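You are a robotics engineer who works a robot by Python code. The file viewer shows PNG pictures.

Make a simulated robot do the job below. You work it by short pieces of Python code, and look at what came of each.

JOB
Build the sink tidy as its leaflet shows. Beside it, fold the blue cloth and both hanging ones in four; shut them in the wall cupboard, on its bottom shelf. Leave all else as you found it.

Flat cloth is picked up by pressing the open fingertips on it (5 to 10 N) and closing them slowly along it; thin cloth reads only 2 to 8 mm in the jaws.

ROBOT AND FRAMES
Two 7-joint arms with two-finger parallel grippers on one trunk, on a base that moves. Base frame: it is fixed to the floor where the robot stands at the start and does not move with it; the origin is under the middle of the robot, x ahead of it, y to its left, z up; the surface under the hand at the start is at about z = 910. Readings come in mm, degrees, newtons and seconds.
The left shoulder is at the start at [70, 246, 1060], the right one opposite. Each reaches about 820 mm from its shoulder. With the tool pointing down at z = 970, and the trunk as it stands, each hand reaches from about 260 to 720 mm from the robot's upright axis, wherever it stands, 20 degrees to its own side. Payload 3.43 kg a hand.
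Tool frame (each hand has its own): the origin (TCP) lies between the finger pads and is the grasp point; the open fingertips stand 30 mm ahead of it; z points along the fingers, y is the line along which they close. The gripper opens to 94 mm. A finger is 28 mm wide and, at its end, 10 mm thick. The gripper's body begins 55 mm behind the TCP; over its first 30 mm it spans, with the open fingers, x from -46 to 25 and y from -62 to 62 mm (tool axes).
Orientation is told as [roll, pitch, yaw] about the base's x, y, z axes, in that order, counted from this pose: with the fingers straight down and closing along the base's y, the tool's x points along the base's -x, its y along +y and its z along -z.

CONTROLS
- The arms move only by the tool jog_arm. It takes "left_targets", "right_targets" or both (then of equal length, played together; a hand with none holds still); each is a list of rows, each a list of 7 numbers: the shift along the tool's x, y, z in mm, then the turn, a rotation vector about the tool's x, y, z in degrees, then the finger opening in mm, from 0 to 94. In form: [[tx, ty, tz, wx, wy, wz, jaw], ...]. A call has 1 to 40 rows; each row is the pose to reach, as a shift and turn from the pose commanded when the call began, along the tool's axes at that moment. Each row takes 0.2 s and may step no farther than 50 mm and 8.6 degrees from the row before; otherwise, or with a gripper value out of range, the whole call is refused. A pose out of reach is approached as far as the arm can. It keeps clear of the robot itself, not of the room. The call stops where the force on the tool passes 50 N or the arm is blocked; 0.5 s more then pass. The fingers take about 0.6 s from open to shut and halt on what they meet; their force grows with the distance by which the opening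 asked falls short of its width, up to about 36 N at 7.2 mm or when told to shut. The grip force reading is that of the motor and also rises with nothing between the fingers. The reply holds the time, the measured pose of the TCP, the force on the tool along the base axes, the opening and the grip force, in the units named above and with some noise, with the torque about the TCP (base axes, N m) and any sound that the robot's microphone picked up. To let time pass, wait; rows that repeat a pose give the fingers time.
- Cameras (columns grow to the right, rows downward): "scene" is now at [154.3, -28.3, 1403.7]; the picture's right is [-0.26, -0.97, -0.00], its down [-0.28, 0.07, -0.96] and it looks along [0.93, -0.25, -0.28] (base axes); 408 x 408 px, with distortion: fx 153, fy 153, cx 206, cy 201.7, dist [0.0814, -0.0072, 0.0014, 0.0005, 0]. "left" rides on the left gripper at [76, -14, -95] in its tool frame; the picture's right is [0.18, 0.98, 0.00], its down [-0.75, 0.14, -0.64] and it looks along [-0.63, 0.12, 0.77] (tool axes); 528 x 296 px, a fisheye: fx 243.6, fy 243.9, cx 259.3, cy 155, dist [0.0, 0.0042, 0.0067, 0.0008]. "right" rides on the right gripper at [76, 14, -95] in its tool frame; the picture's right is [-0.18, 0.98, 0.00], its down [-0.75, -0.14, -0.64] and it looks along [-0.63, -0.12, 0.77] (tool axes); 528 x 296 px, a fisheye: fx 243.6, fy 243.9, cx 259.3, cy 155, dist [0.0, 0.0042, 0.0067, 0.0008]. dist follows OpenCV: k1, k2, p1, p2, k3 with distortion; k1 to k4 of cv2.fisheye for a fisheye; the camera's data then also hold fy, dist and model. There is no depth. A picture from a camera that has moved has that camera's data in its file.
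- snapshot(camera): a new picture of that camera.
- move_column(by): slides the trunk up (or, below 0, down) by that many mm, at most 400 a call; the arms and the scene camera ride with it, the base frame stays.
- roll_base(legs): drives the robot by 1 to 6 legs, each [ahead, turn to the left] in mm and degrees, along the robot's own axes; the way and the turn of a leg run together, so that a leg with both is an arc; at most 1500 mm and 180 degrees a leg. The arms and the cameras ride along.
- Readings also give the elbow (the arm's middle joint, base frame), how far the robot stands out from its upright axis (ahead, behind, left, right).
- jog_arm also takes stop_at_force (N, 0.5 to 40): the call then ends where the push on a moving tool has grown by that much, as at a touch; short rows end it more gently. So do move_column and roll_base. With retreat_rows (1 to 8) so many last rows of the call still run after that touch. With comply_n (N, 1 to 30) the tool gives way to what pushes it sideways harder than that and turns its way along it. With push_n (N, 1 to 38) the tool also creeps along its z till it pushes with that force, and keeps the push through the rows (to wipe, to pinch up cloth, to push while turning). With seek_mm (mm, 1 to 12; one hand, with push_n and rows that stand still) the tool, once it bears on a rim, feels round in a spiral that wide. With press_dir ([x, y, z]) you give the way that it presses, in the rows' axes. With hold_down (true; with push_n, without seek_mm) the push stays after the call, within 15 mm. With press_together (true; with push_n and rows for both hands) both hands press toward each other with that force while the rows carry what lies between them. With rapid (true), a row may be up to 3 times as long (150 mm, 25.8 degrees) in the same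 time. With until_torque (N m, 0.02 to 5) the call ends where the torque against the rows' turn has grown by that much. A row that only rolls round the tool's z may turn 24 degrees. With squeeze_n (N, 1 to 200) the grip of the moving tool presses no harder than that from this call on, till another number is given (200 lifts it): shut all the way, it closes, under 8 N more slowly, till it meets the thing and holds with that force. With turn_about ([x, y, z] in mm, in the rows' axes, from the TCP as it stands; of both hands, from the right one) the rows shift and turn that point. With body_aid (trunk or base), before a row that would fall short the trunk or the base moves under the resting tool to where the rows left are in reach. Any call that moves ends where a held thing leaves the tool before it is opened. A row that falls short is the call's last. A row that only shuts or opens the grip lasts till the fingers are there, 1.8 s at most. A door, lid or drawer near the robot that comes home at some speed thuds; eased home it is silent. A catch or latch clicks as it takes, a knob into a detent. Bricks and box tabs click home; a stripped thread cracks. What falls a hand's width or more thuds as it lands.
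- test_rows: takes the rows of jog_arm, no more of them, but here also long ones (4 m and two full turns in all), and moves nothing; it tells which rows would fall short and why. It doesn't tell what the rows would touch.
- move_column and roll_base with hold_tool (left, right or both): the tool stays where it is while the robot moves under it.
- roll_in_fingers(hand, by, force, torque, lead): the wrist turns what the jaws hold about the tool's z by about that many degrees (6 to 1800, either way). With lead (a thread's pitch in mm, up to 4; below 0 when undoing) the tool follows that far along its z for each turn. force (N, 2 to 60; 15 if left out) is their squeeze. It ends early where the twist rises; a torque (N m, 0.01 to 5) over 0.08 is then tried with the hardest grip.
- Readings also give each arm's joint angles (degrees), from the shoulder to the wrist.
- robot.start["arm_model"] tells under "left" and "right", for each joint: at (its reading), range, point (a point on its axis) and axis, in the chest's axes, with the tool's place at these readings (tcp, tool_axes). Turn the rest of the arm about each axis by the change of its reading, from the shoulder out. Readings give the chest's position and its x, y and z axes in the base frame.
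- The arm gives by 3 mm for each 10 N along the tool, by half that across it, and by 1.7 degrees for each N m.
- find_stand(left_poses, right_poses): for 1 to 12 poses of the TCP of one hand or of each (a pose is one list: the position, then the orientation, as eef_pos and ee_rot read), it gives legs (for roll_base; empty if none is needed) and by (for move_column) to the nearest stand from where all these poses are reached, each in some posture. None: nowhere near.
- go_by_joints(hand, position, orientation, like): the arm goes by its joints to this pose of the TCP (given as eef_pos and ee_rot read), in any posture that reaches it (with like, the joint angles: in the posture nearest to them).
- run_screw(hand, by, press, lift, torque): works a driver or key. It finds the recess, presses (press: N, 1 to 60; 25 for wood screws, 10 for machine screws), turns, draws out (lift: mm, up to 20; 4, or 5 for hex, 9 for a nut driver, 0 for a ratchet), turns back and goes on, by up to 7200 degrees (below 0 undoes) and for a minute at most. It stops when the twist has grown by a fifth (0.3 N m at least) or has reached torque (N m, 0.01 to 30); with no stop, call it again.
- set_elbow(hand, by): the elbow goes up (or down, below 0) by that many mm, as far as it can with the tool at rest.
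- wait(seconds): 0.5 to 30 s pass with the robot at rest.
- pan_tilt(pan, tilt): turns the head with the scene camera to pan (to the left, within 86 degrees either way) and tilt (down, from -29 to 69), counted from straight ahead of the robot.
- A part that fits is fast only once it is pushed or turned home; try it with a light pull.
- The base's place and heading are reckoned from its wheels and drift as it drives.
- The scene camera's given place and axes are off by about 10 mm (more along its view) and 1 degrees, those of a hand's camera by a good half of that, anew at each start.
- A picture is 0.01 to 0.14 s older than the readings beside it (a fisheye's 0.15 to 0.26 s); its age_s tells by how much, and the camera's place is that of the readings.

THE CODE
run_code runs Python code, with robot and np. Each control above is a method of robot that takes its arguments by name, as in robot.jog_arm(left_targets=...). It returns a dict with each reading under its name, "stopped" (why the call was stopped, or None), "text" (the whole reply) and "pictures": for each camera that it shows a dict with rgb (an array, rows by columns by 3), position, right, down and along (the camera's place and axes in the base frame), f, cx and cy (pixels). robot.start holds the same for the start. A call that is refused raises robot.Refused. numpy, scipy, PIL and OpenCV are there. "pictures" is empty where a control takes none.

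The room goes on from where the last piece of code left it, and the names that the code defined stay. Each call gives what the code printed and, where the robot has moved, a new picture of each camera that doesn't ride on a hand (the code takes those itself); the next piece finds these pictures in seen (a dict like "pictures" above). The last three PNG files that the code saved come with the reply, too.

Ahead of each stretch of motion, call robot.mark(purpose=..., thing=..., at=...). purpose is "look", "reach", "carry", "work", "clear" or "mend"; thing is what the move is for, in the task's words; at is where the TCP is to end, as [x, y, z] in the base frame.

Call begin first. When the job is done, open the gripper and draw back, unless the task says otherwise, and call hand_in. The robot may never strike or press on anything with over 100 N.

Request:
begin()

```text
The code runs in /workdir/runs/start0.
clock: 0.0
left_eef_pos: [411.4, 102.8, 1331.3]
left_ee_rot: [0.0, -0.2, 0.0]
left_ft_force: [0.0, 0.0, 0.0]
left_wrist_torque: [0.0, 0.0, 0.0]
left_finger_gap: 93.9
left_finger_force: 0.0
left_joint angles: [168.5, -3.5, 24.8, 49.9, 103.9, 163.8, 129.9]
left_elbow: [154.0, 216.0, 1337.0]
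right_eef_pos: [434.1, -376.2, 1149.9]
right_ee_rot: [-0.1, 0.0, 0.1]
right_ft_force: [0.0, 0.0, 0.0]
right_wrist_torque: [0.0, 0.0, 0.0]
right_finger_gap: 93.9
right_finger_force: 0.1
right_joint angles: [153.5, 62.2, 56.6, 92.1, 56.1, 150.2, 145.3]
right_elbow: [155.0, -491.0, 1193.0]
trunk travel left (down, up): [-640.0, 200.0]
robot x, y, heading: [-3.1, -1.6, -0.0]
stands out: [490.0, 270.0, 310.0, 560.0]
chest position: [0.1, -0.2, 1060.1]
chest axes: [[1.0, 0.0, -0.0001], [0.0, 1.0, 0.0002], [0.0001, -0.0002, 1.0]]
head pan, tilt: [-15.1, 16.5]
at 0 s; pictures: scene
```

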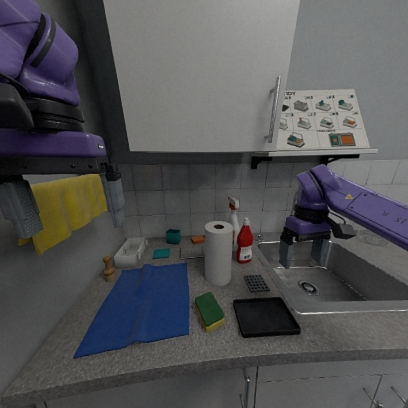

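```python
import numpy as np, cv2, json
from PIL import Image
print(robot.start.keys())
print(robot.start['arm_model'])
def save(p, name, scale=2, crop=None):
    im = p['rgb'] if isinstance(p, dict) else p
    im = np.asarray(im).astype(np.uint8)
    if crop: im = im[crop[1]:crop[3], crop[0]:crop[2]]
    im = cv2.resize(im, None, fx=scale, fy=scale, interpolation=cv2.INTER_CUBIC)
    Image.fromarray(im).save(name)
r = robot.snapshot(camera='scene'); print(r['text'])
S0 = r['pictures']['scene']; print({k:v for k,v in S0.items() if k!='rgb'})
L0 = robot.snapshot(camera='left')['pictures']['left']
R0 = robot.snapshot(camera='right')['pictures']['right']
print({k:v for k,v in L0.items() if k!='rgb'})
save(S0,'s.png',3); save(L0,'l.png',2); save(R0,'r.png',2)
print([m for m in dir(robot) if not m.startswith('_')])
```

```text
dict_keys(['stopped', 'text', 'clock', 'left_eef_pos', 'left_ee_rot', 'left_ft_force', 'left_wrist_torque', 'left_finger_gap', 'left_finger_force', 'left_joint angles', 'left_elbow', 'right_eef_pos', 'right_ee_rot', 'right_ft_force', 'right_wrist_torque', 'right_finger_gap', 'right_finger_force', 'right_joint angles', 'right_elbow', 'trunk travel left (down, up)', 'robot x, y, heading', 'stands out', 'chest position', 'chest axes', 'head pan, tilt', 'pictures', 'arm_model'])
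{'left': {'at': [168.53, -3.47, 24.76, 49.94, 103.86, 163.78, 129.87], 'range': [[-66.0, 170.0], [-23.0, 147.0], [-147.0, 147.0], [2.0, 144.0], [-164.0, 164.0], [-164.0, 164.0], [-172.0, 172.0]], 'point': [[69.9, 177.2, 0.0], [69.9, 246.4, 0.0], [87.1, 241.2, 85.0], [153.6, 216.5, 277.2], [227.3, 184.7, 353.9], [410.4, 103.1, 461.3], [410.6, 103.1, 406.3]], 'axis': [[0.0, -1.0, 0.0002], [-0.98, 0.0, 0.1988], [-0.1984, 0.0604, -0.9783], [0.4214, 0.9064, -0.0295], [-0.805, 0.3589, -0.4725], [-0.6663, 0.5549, 0.4981], [-0.0035, -0.0005, 1.0]], 'slides': [False, False, False, False, False, False, False], 'tcp': [411.1, 103.2, 271.3], 'tool_axes': [[-1.0, 0.0, -0.0035], [0.0, 1.0, 0.0005], [0.0035, 0.0005, -1.0]]}, 'right': {'at': [153.51, 62.18, 56.6, 92.05, 56.07, 150.22, 145.26], 'range': [[-66.0, 170.0], [-23.0, 147.0], [-147.0, 147.0], [2.0, 144.0], [-164.0, 164.0], [-164.0, 164.0], [-172.0, 172.0]], 'point': [[69.9, -176.9, 0.1], [69.9, -246.1, 0.1], [88.0, -322.9, 36.4], [154.5, -490.6, 133.4], [248.7, -471.4, 189.1], [433.8, -375.6, 280.1], [433.8, -375.7, 225.1]], 'axis': [[0.0, -1.0, 0.0002], [0.8951, -0.0001, -0.4459], [0.2081, -0.8844, 0.4178], [-0.5301, 0.257, 0.808], [0.814, 0.421, 0.4001], [0.4928, 0.7114, -0.5011], [0.0001, -0.0014, -1.0]], 'slides': [False, False, False, False, False, False, False], 'tcp': [433.8, -375.9, 90.1], 'tool_axes': [[-1.0, -0.0009, -0.0001], [-0.0009, 1.0, -0.0014], [0.0001, -0.0014, -1.0]]}}
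taken
{'position': array([ 154.3,  -28.3, 1403.7]), 'right': array([-2.601e-01, -9.656e-01, -1.000e-04]), 'down': array([-0.2751,  0.0742, -0.9586]), 'along': array([ 0.9256, -0.2493, -0.2849]), 'f': 153.0, 'cx': 206.0, 'cy': 201.7, 'fy': 153.0, 'dist': array([ 0.0814, -0.0072,  0.0014,  0.0005,  0.    ]), 'model': 'radial', 'age_s': 0.1}
{'position': array([ 334.7,   88.7, 1425.9]), 'right': array([-0.1843,  0.9829,  0.0011]), 'down': array([0.7516, 0.1402, 0.6446]), 'along': array([ 0.6334,  0.1196, -0.7645]), 'f': 243.6, 'cx': 259.3, 'cy': 155.0, 'fy': 243.9, 'dist': array([0.    , 0.0042, 0.0067, 0.0008]), 'model': 'fisheye', 'age_s': 0.242}
['Refused', 'start']
at 0 s; pictures: s.png, l.png, r.png
```

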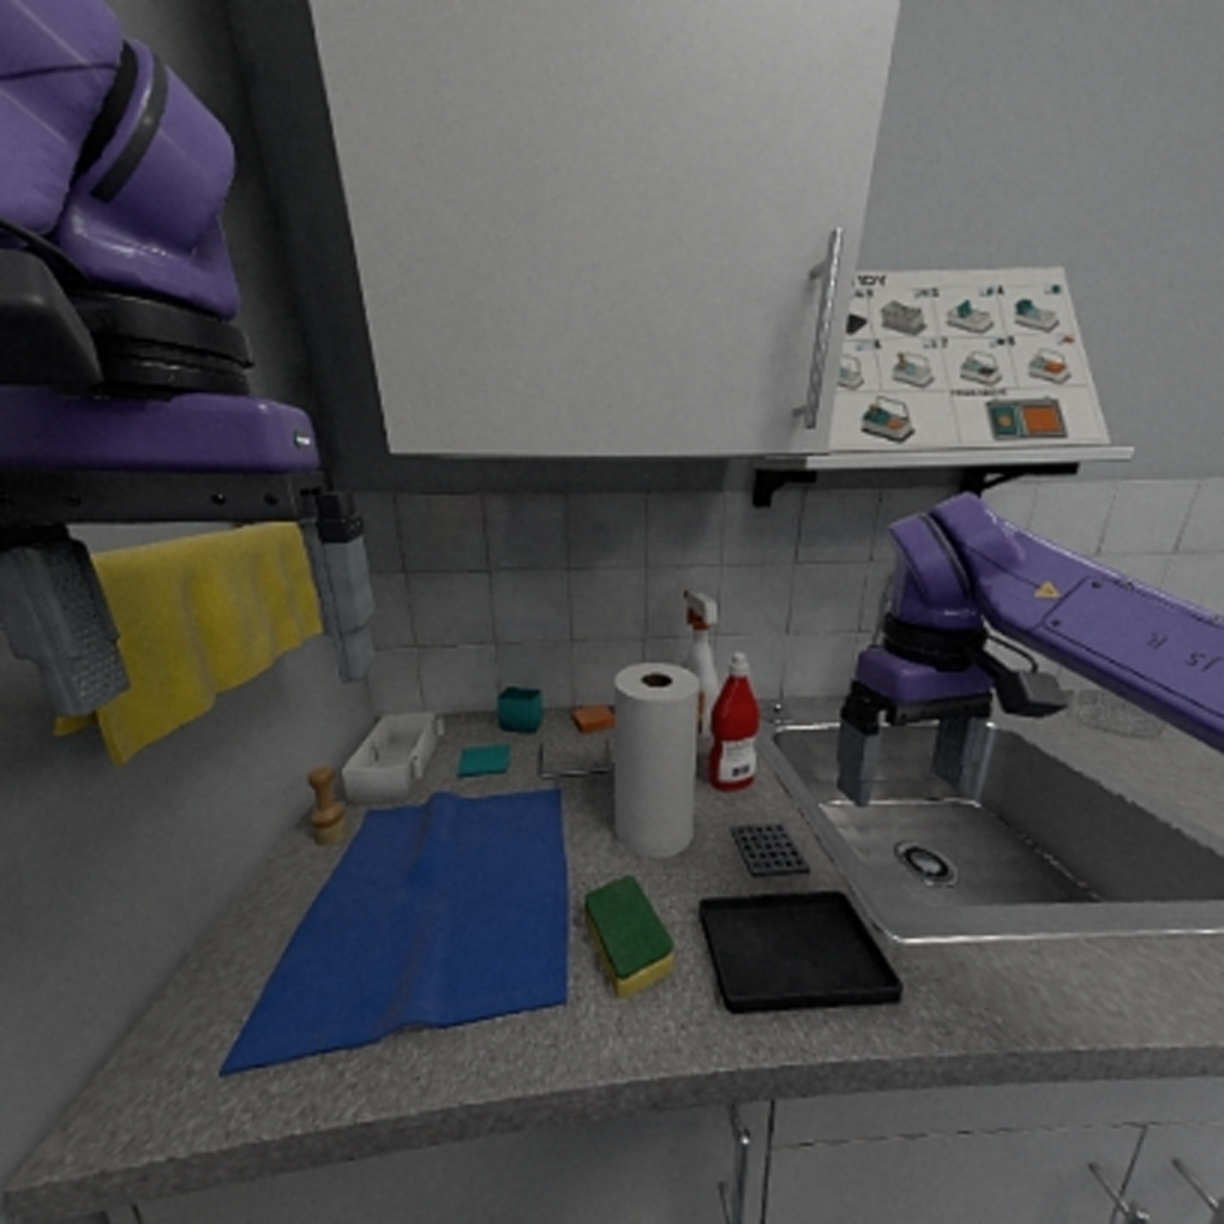

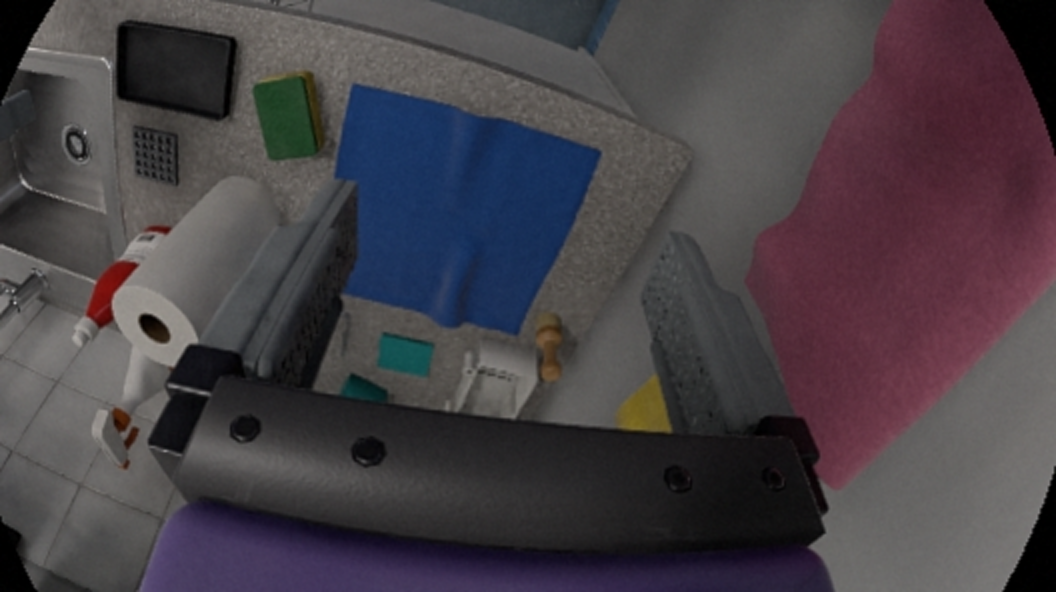

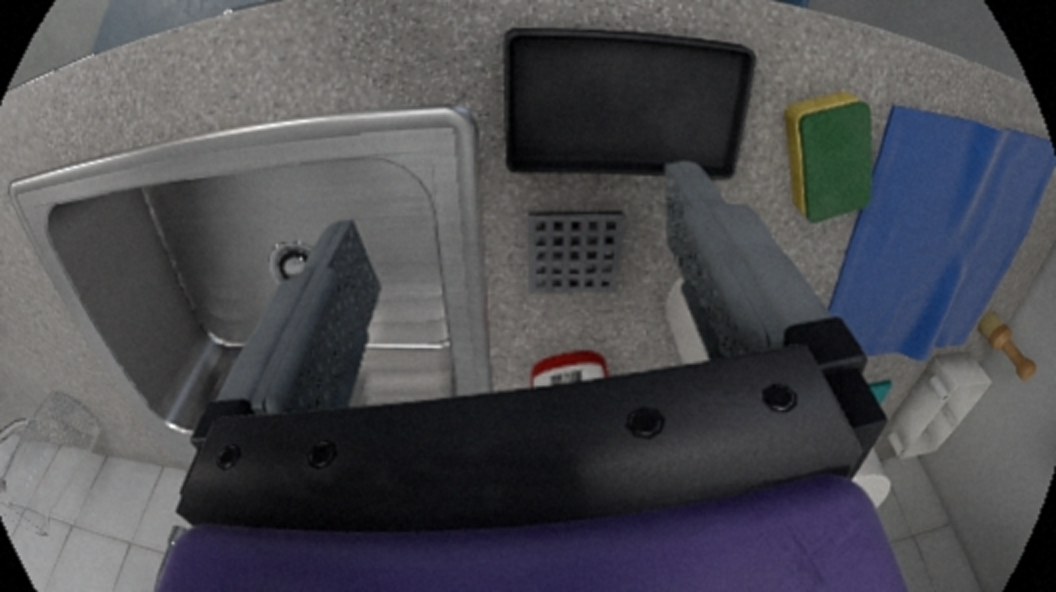

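```python
from scipy.spatial.transform import Rotation as Rot
import time
def camR(p): return np.stack([p['right'],p['down'],p['along']],1)
def K(p): return np.array([[p['f'],0,p['cx']],[0,p.get('fy',p['f']),p['cy']],[0,0,1.]])
def ray(p, uv):
    uv=np.array(uv,float).reshape(-1,1,2)
    if p['model']=='fisheye':
        x=(uv[:,0,0]-p['cx'])/p['f']; y=(uv[:,0,1]-p['cy'])/p['fy']
        td=np.hypot(x,y); t=td.copy(); k=p['dist']
        for i in range(20):
            t=t-(t*(1+k[0]*t**2+k[1]*t**4+k[2]*t**6+k[3]*t**8)-td)/(1+3*k[0]*t**2+5*k[1]*t**4+7*k[2]*t**6+9*k[3]*t**8)
        s=np.sin(t)/np.maximum(td,1e-9)
        d=np.stack([x*s,y*s,np.cos(t)],1)
    else:
        n=cv2.undistortPointsIter(uv,K(p),np.array(p['dist'],float),None,None,(3,100,1e-9))[:,0]
        d=np.c_[n,np.ones(len(n))]
    d=d@camR(p).T
    return d/np.linalg.norm(d,axis=1,keepdims=True)
def proj(p,P):
    P=np.array(P,float).reshape(-1,3); c=(P-p['position'])@camR(p)
    if p['model']=='fisheye':
        r=np.hypot(c[:,0],c[:,1]); t=np.arctan2(r,c[:,2]); k=p['dist']
        td=t*(1+k[0]*t**2+k[1]*t**4+k[2]*t**6+k[3]*t**8); s=td/np.maximum(r,1e-9)
        return np.stack([c[:,0]*s*p['f']+p['cx'],c[:,1]*s*p['fy']+p['cy']],1)
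    x=c[:,0]/c[:,2]; y=c[:,1]/c[:,2]; r2=x*x+y*y; k1,k2,p1,p2,k3=p['dist']
    g=1+k1*r2+k2*r2**2+k3*r2**3
    u=np.stack([(x*g+2*p1*x*y+p2*(r2+2*x*x))*p['f']+p['cx'],(y*g+p1*(r2+2*y*y)+2*p2*x*y)*p['fy']+p['cy']],1)
    u[(c[:,2]<=0)|(r2>6)]=-1e4
    return u
def onplane(p,uv,val=910,ax=2):
    d=ray(p,uv); t=(val-p['position'][ax])/d[:,ax]
    return p['position']+d*t[:,None]
def tri(*obs):
    A=np.zeros((3,3)); b=np.zeros(3)
    for p,uv in obs:
        d=ray(p,uv)[0]; M=np.eye(3)-np.outer(d,d); A+=M; b+=M@p['position']
    X=np.linalg.solve(A,b)
    return X, [np.round(proj(p,X)[0]-uv,1).tolist() for p,uv in obs]
def snap(cam,n=6):
    ps=[robot.snapshot(camera=cam)['pictures'][cam] for i in range(n)]
    p=dict(ps[-1]); p['rgb']=np.mean([q['rgb'].astype(float) for q in ps],0).round().astype(np.uint8)
    for k in ('position','right','down','along'): p[k]=np.mean([np.array(q[k],float) for q in ps],0)
    return p
def bright(im,g=0.75):
    return (255*(np.asarray(im)/255.)**g).clip(0,255).astype(np.uint8)
def view(p,name,crop=None,scale=3,g=0.8,grid=20,pts=None):
    im=bright(p['rgb'],g); H,W=im.shape[:2]
    x0,y0,x1,y1=crop or (0,0,W,H)
    im=cv2.resize(im[y0:y1,x0:x1],None,fx=scale,fy=scale,interpolation=cv2.INTER_CUBIC)
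    if grid:
        for u in range((x0//grid+1)*grid,x1,grid):
            X=int((u-x0+.5)*scale); cv2.line(im,(X,0),(X,8),(255,255,0),1); cv2.putText(im,str(u),(X-12,20),0,0.4,(255,255,0),1)
        for v in range((y0//grid+1)*grid,y1,grid):
            Y=int((v-y0+.5)*scale); cv2.line(im,(0,Y),(8,Y),(255,255,0),1); cv2.putText(im,str(v),(10,Y+4),0,0.4,(255,255,0),1)
    if pts is not None:
        for u,v in proj(p,pts): cv2.circle(im,(int((u-x0+.5)*scale),int((v-y0+.5)*scale)),3,(255,0,255),1)
    Image.fromarray(im).save(name)
def ortho(p,name,xr,yr,z=910,s=2,g=0.8,step=50,pts=None):
    # top view: up = +x, left = +y
    xs=np.arange(xr[1],xr[0],-1/s); ys=np.arange(yr[1],yr[0],-1/s)
    Y,X=np.meshgrid(ys,xs); P=np.stack([X,Y,np.full_like(X,z)],-1).reshape(-1,3)
    uv=proj(p,P).reshape(X.shape+(2,)).astype(np.float32)
    im=cv2.remap(bright(p['rgb'],g),uv[...,0],uv[...,1],cv2.INTER_CUBIC)
    if name is None: return im
    if step:
        o=im.copy()
        for x in range(int(np.ceil(xr[0]/step))*step,int(xr[1]),step):
            v=int((xr[1]-x)*s); cv2.line(o,(0,v),(im.shape[1],v),(255,255,0),1); cv2.putText(im,str(x),(2,v-2),0,0.45,(255,255,0),1)
        for y in range(int(np.ceil(yr[0]/step))*step,int(yr[1]),step):
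            u=int((yr[1]-y)*s); cv2.line(o,(u,0),(u,im.shape[0]),(255,255,0),1); cv2.putText(im,str(y),(u+2,12),0,0.45,(255,255,0),1)
        im=cv2.addWeighted(im,.8,o,.2,0)
    if pts is not None:
        for q in pts: cv2.circle(im,(int((yr[1]-q[1])*s),int((xr[1]-q[0])*s)),3,(255,0,255),1)
    Image.fromarray(im).save(name)
S0=snap('scene',12); L0=snap('left',8); R0=snap('right',8)
view(S0,'a.png',(270,80,385,160),10,grid=10)
view(S0,'b.png',(90,185,310,345),6,grid=10)
ortho(S0,'c.png',(250,950),(-500,450),s=1.3)
```

```text
at 0 s; pictures: a.png, b.png, c.png
```

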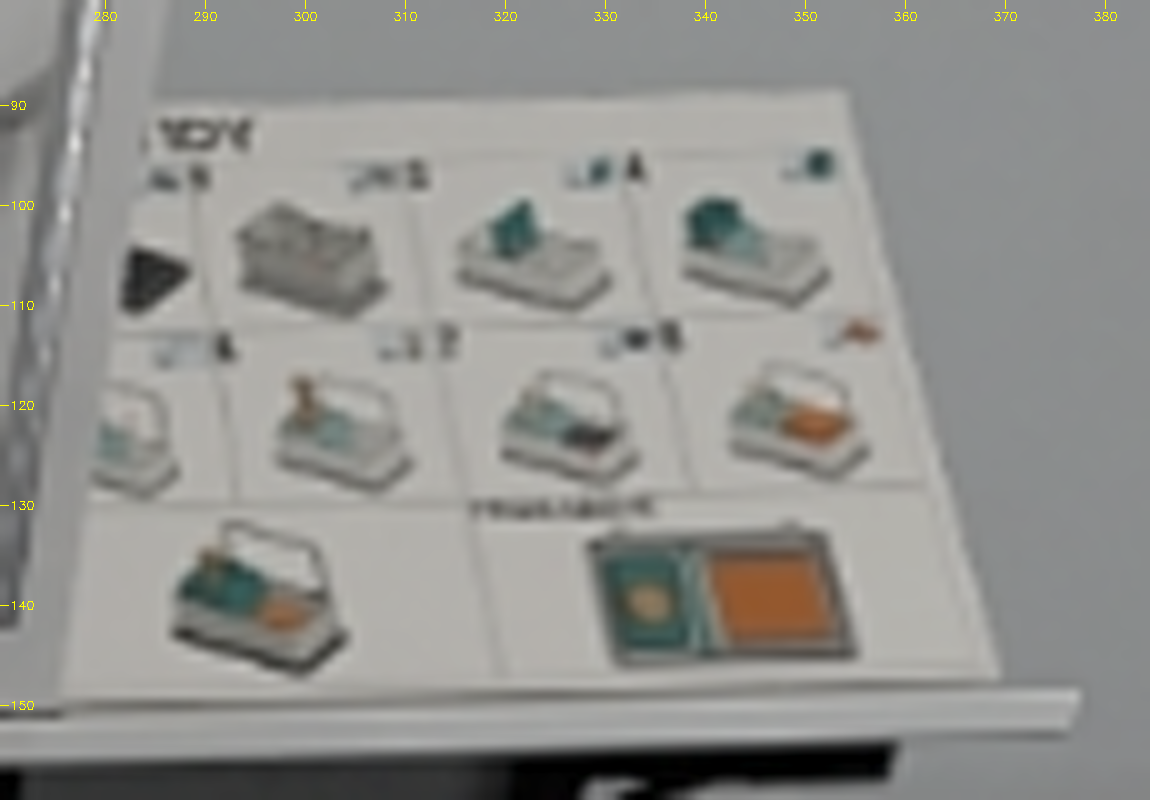

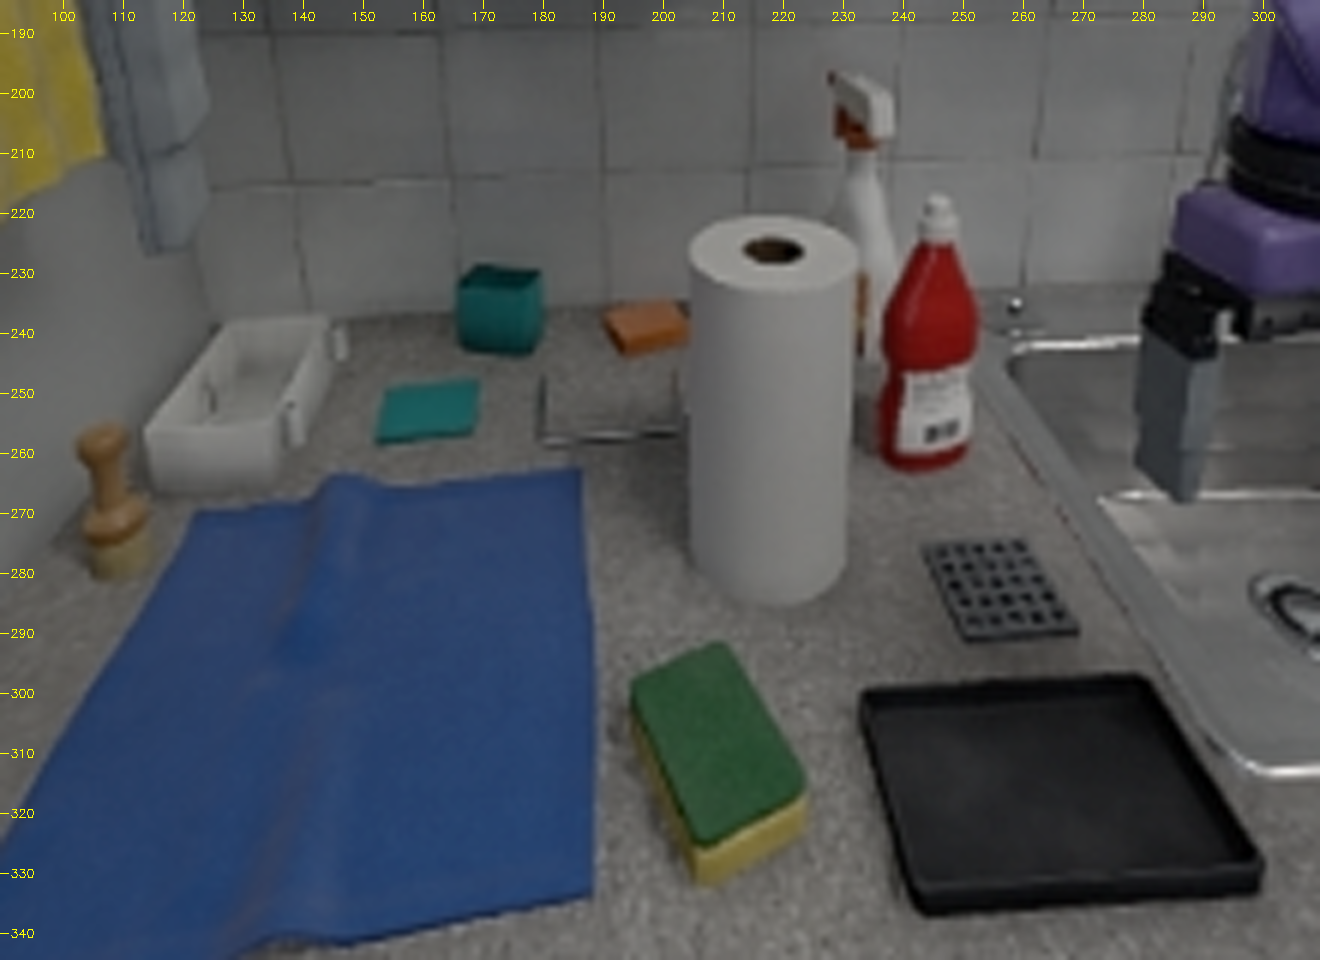

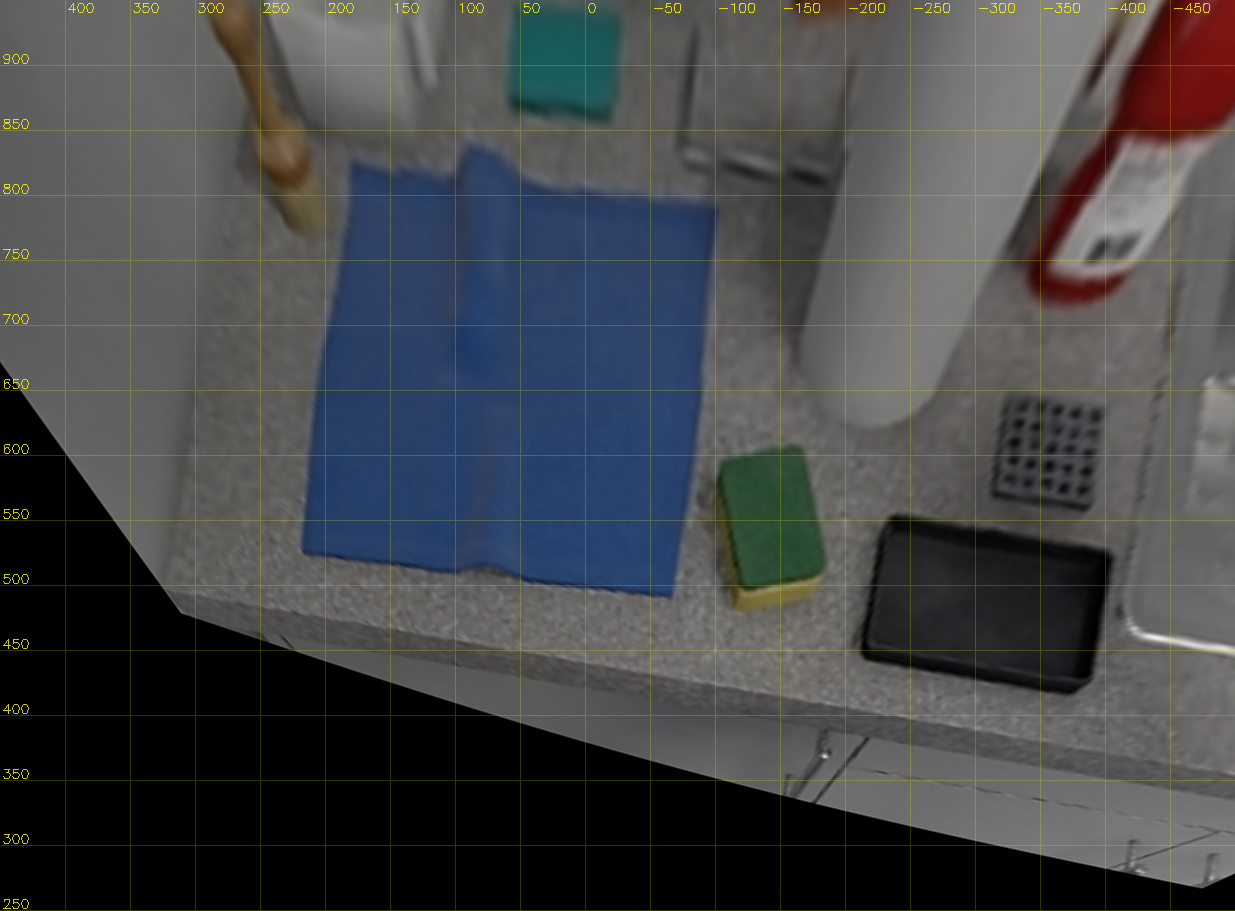

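```python
robot.mark(purpose='look',thing='hanging cloths',at=[411,103,1331])
r=robot.pan_tilt(pan=55,tilt=20); print(r['text'])
S1=snap('scene',8)
view(S1,'a.png',None,3)
```

```text
clock: 1.8
left_eef_pos: [411.4, 102.8, 1331.3]
left_ee_rot: [0.0, -0.2, 0.0]
left_ft_force: [0.1, 0.1, 0.1]
left_wrist_torque: [-0.01, 0.01, 0.0]
left_finger_gap: 93.9
left_finger_force: 0.1
left_joint angles: [168.5, -3.5, 24.8, 49.9, 103.9, 163.8, 129.9]
left_elbow: [154.0, 216.0, 1337.0]
right_eef_pos: [434.1, -376.2, 1149.9]
right_ee_rot: [-0.1, 0.0, 0.1]
right_ft_force: [0.1, -0.1, -0.1]
right_wrist_torque: [0.02, 0.01, 0.01]
right_finger_gap: 93.9
right_finger_force: 0.0
right_joint angles: [153.5, 62.2, 56.6, 92.1, 56.1, 150.2, 145.3]
right_elbow: [155.0, -491.0, 1193.0]
trunk travel left (down, up): [-640.0, 200.0]
robot x, y, heading: [-3.1, -1.6, -0.0]
stands out: [490.0, 270.0, 310.0, 560.0]
chest position: [0.1, -0.2, 1060.1]
chest axes: [[1.0, 0.0, -0.0001], [0.0, 1.0, 0.0001], [0.0001, -0.0001, 1.0]]
head pan, tilt: [55.0, 20.1]
at 2 s; pictures: scene, a.png
```

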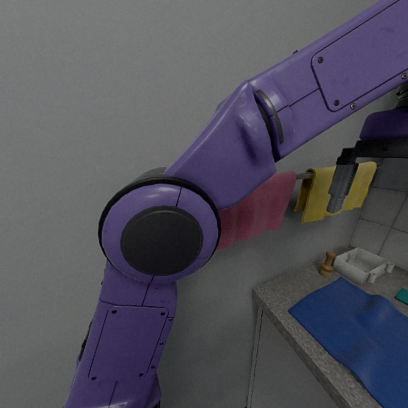

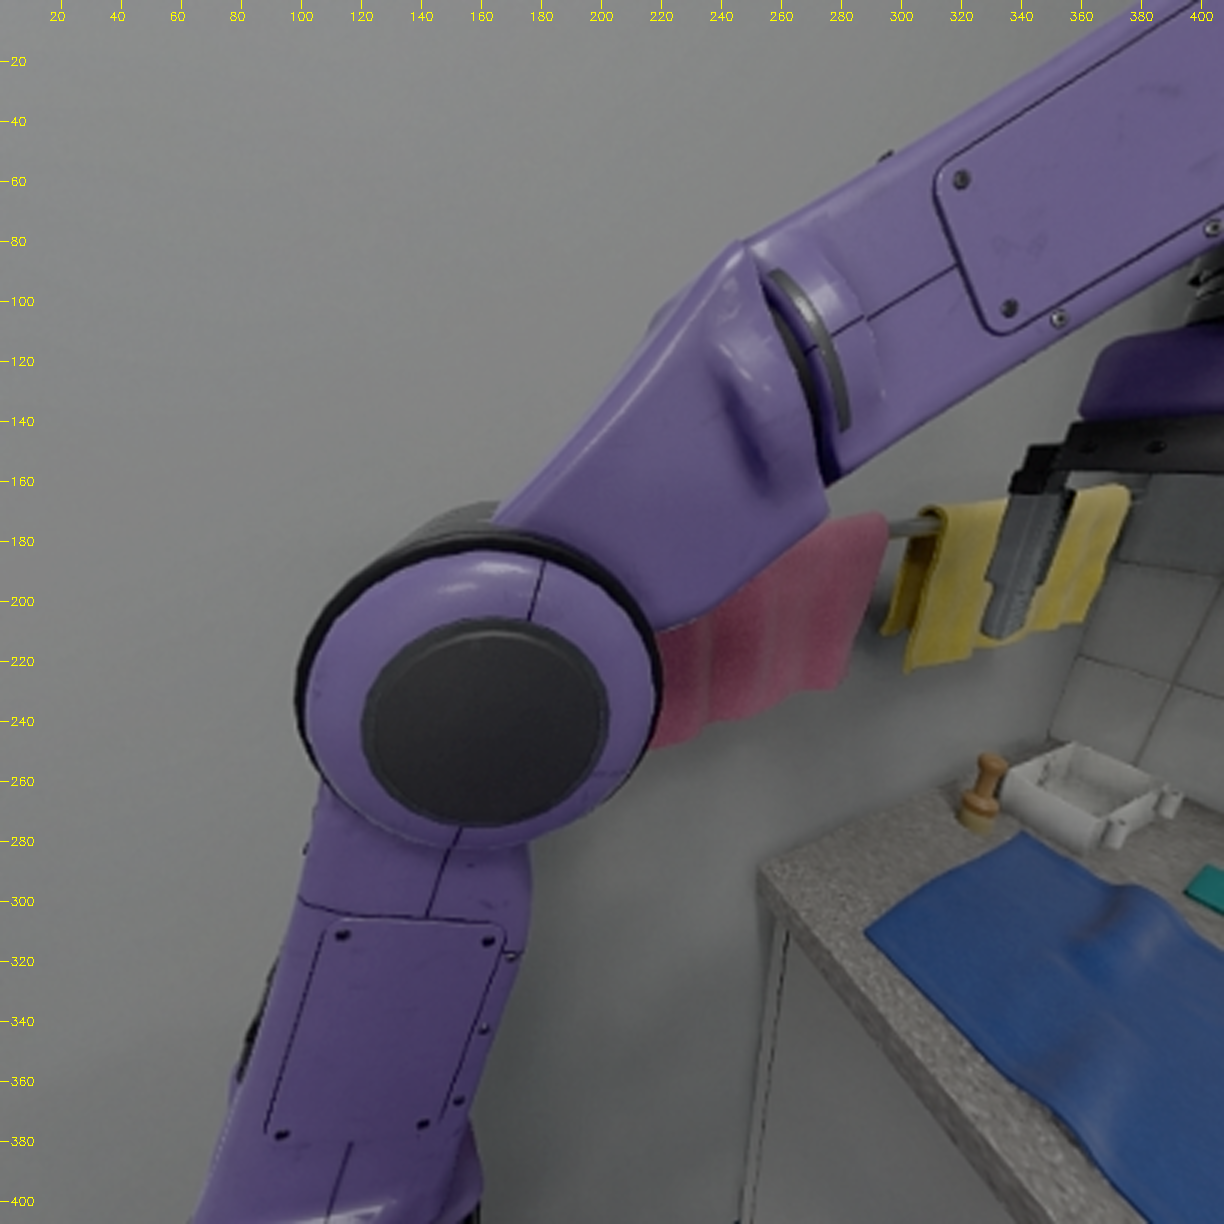

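```python
robot.mark(purpose='look',thing='leaflet and sink tidy parts',at=[434,-376,1150])
r=robot.pan_tilt(pan=-20,tilt=12)
S2=snap('scene',10)
print({k:v for k,v in S1.items() if k!='rgb'})
print({k:v for k,v in S2.items() if k!='rgb'})
view(S2,'a.png',None,3)
ortho(L0,'b.png',(300,1100),(-500,450),s=1.3)
ortho(R0,'c.png',(300,1100),(-700,350),s=1.3)
```

```text
{'position': array([ 111.7,   87.7, 1397.1]), 'right': array([ 8.187e-01, -5.743e-01, -2.000e-04]), 'down': array([-0.197 , -0.2805, -0.9394]), 'along': array([ 0.5394,  0.7691, -0.3428]), 'f': 153.0, 'cx': 206.0, 'cy': 201.7, 'fy': 153.0, 'dist': array([ 0.0814, -0.0072,  0.0014,  0.0005,  0.    ]), 'model': 'radial', 'age_s': 0.09}
{'position': array([ 151.6,  -37.3, 1412.3]), 'right': array([-3.433e-01, -9.392e-01, -1.000e-04]), 'down': array([-0.1947,  0.0713, -0.9783]), 'along': array([ 0.9188, -0.3358, -0.2074]), 'f': 153.0, 'cx': 206.0, 'cy': 201.7, 'fy': 153.0, 'dist': array([ 0.0814, -0.0072,  0.0014,  0.0005,  0.    ]), 'model': 'radial', 'age_s': 0.097}
at 4 s; pictures: scene, a.png, b.png, c.png
```

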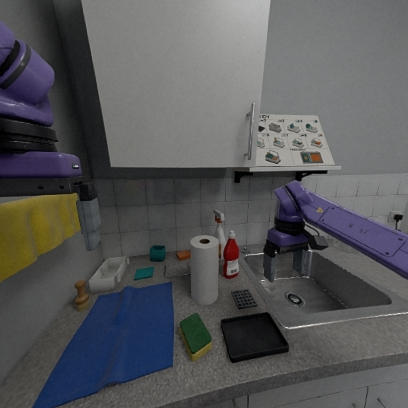

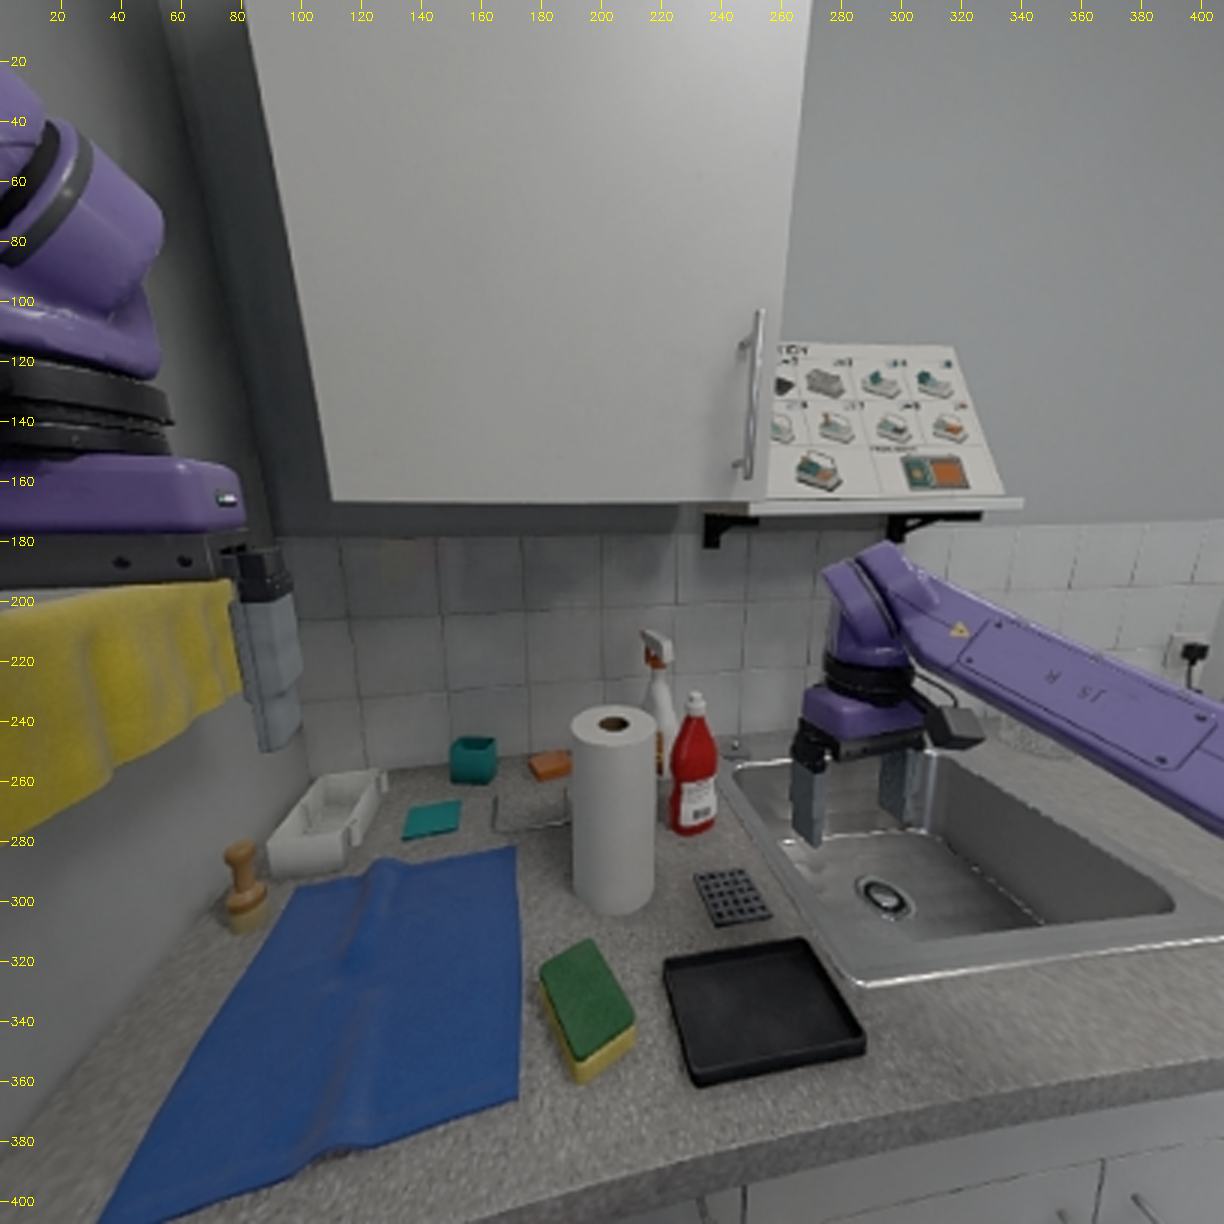

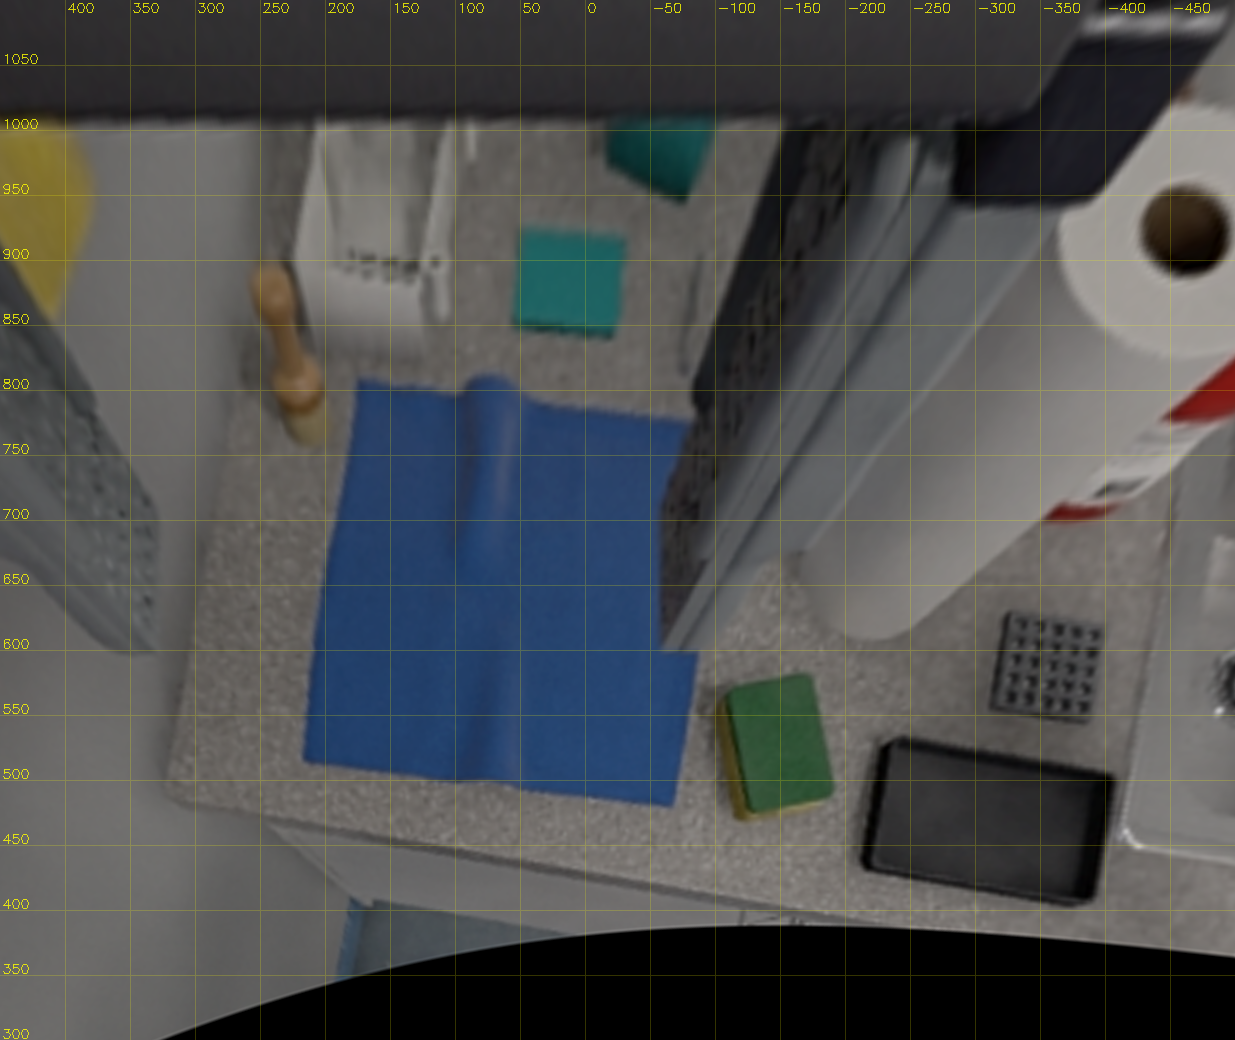

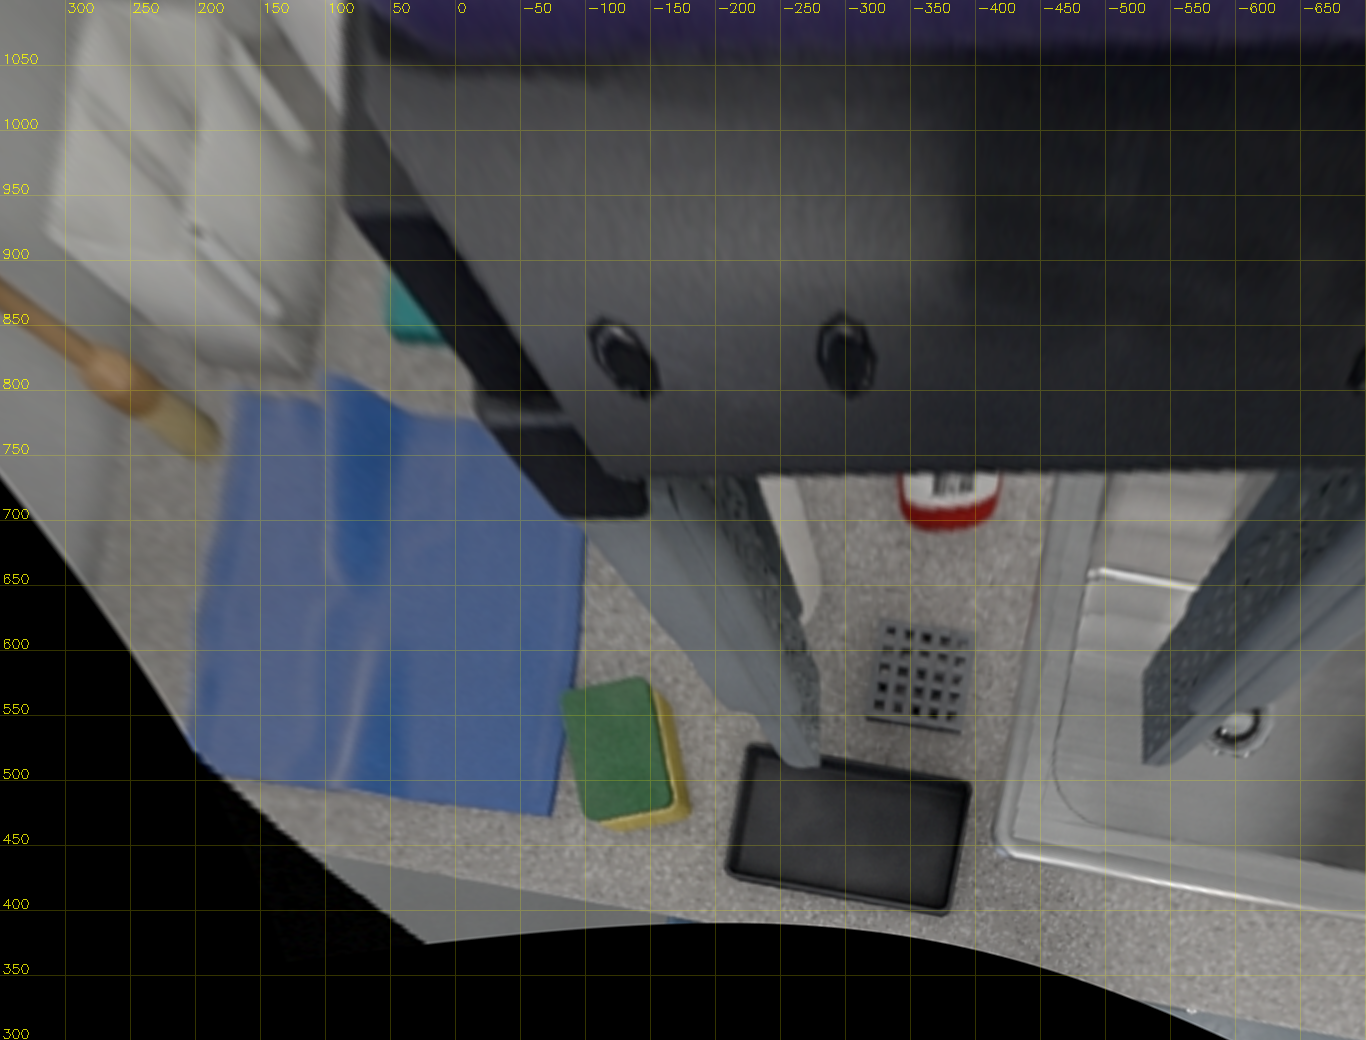

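```python
TH=np.radians(-9.8)
RM=Rot.from_euler('z',TH).as_matrix()   # room -> base
def toR(P): return np.asarray(P,float)@RM
def toB(P): return np.asarray(P,float)@RM.T
def roomcam(p):
    q=dict(p)
    for k in ('position','right','down','along'): q[k]=toR(p[k])
    return q
np.set_printoptions(precision=1,suppress=True,linewidth=160)
s0,s1,s2,l0,r0=[roomcam(p) for p in (S0,S1,S2,L0,R0)]
print('wall base',onplane(s0,[(125,238),(160,236),(185,235.5)]))
print('counter front',onplane(s0,[(3,397),(200,364),(400,348)]))
print('counter front L',onplane(l0,[(345,75),(300,56),(150,8)]))
print('left wall',onplane(s1,[(253,289),(300,266),(350,246)]))
for a in (700,720,740):
    print(a,'door',onplane(s2,[(110.5,166),(255,166),(84,5),(269,5)],a,0))
print('wall',onplane(s2,[(237,182),(299,180),(92,178),(226,178),(87,140),(317,115),(265,114)],1045,0))
for a in (860,900): print('shelf',onplane(s2,[(340,167),(334,164),(256,165)],a,0))
for b in (330,350): print('rail',onplane(s1,[(303,175),(293,172),(312,169),(375,163),(302,223),(361,207),(278,229),(217,249)],b,1))
for h in ('left','right'):
    print(h,robot.start[h+'_eef_pos'])
```

```text
wall base [[1070.2  419.9  910. ]
 [1069.5  210.7  910. ]
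 [1058.7   51.8  910. ]]
counter front [[ 433.5  397.5  910. ]
 [ 429.2  -11.8  910. ]
 [ 434.7 -534.9  910. ]]
counter front L [[426.7 398.1 910. ]
 [428.5 281.5 910. ]
 [423.5 -60.  910. ]]
left wall [[ 428.   417.5  910. ]
 [ 686.   425.   910. ]
 [1040.9  423.   910. ]]
700 door [[ 700.   190.2 1419.4]
 [ 700.  -293.2 1422.8]
 [ 700.   187.8 1789.3]
 [ 700.  -291.4 1860.8]]
720 door [[ 720.   197.5 1419.6]
 [ 720.  -303.6 1423.2]
 [ 720.   195.1 1803.1]
 [ 720.  -301.7 1877.3]]
740 door [[ 740.   204.9 1419.9]
 [ 740.  -314.  1423.5]
 [ 740.   202.5 1817. ]
 [ 740.  -312.  1893.7]]
wall [[1045.  -363.5 1335.8]
 [1045.  -774.9 1339.8]
 [1045.   405.4 1363.9]
 [1045.  -293.5 1360.8]
 [1045.   398.  1540.3]
 [1045.  -825.1 1710.1]
 [1045.  -506.1 1708. ]]
shelf [[ 860.  -829.6 1415.2]
 [ 860.  -793.2 1430.5]
 [ 860.  -380.9 1430.4]]
shelf [[ 900.  -876.1 1415.4]
 [ 900.  -837.6 1431.5]
 [ 900.  -401.9 1431.5]]
rail [[ 439.2  330.  1332.7]
 [ 405.4  330.  1342. ]
 [ 464.3  330.  1343.9]
 [ 721.7  330.  1340.9]
 [ 476.2  330.  1205. ]
 [ 741.1  330.  1205.2]
 [ 392.2  330.  1207. ]
 [ 225.4  330.  1201.6]]
rail [[ 469.8  350.  1327. ]
 [ 433.1  350.  1337.1]
 [ 497.2  350.  1339.2]
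 [ 777.5  350.  1335.9]
 [ 510.2  350.  1187.9]
 [ 798.6  350.  1188.1]
 [ 418.6  350.  1190.1]
 [ 237.   350.  1184.2]]
left [411.4, 102.8, 1331.3]
right [434.1, -376.2, 1149.9]
at 4 s; pictures: none, as the robot has not moved
```

```python
robot.mark(purpose='look',thing='floor in front of the counter',at=[434,-376,1150])
r=robot.pan_tilt(pan=-10,tilt=66)
S3=snap('scene',8); s3=roomcam(S3)
view(S3,'a.png',None,3,g=0.6)
print(S3['position'])
```

```text
[ 114.6  -11.5 1323.7]
at 5 s; pictures: scene, a.png
```

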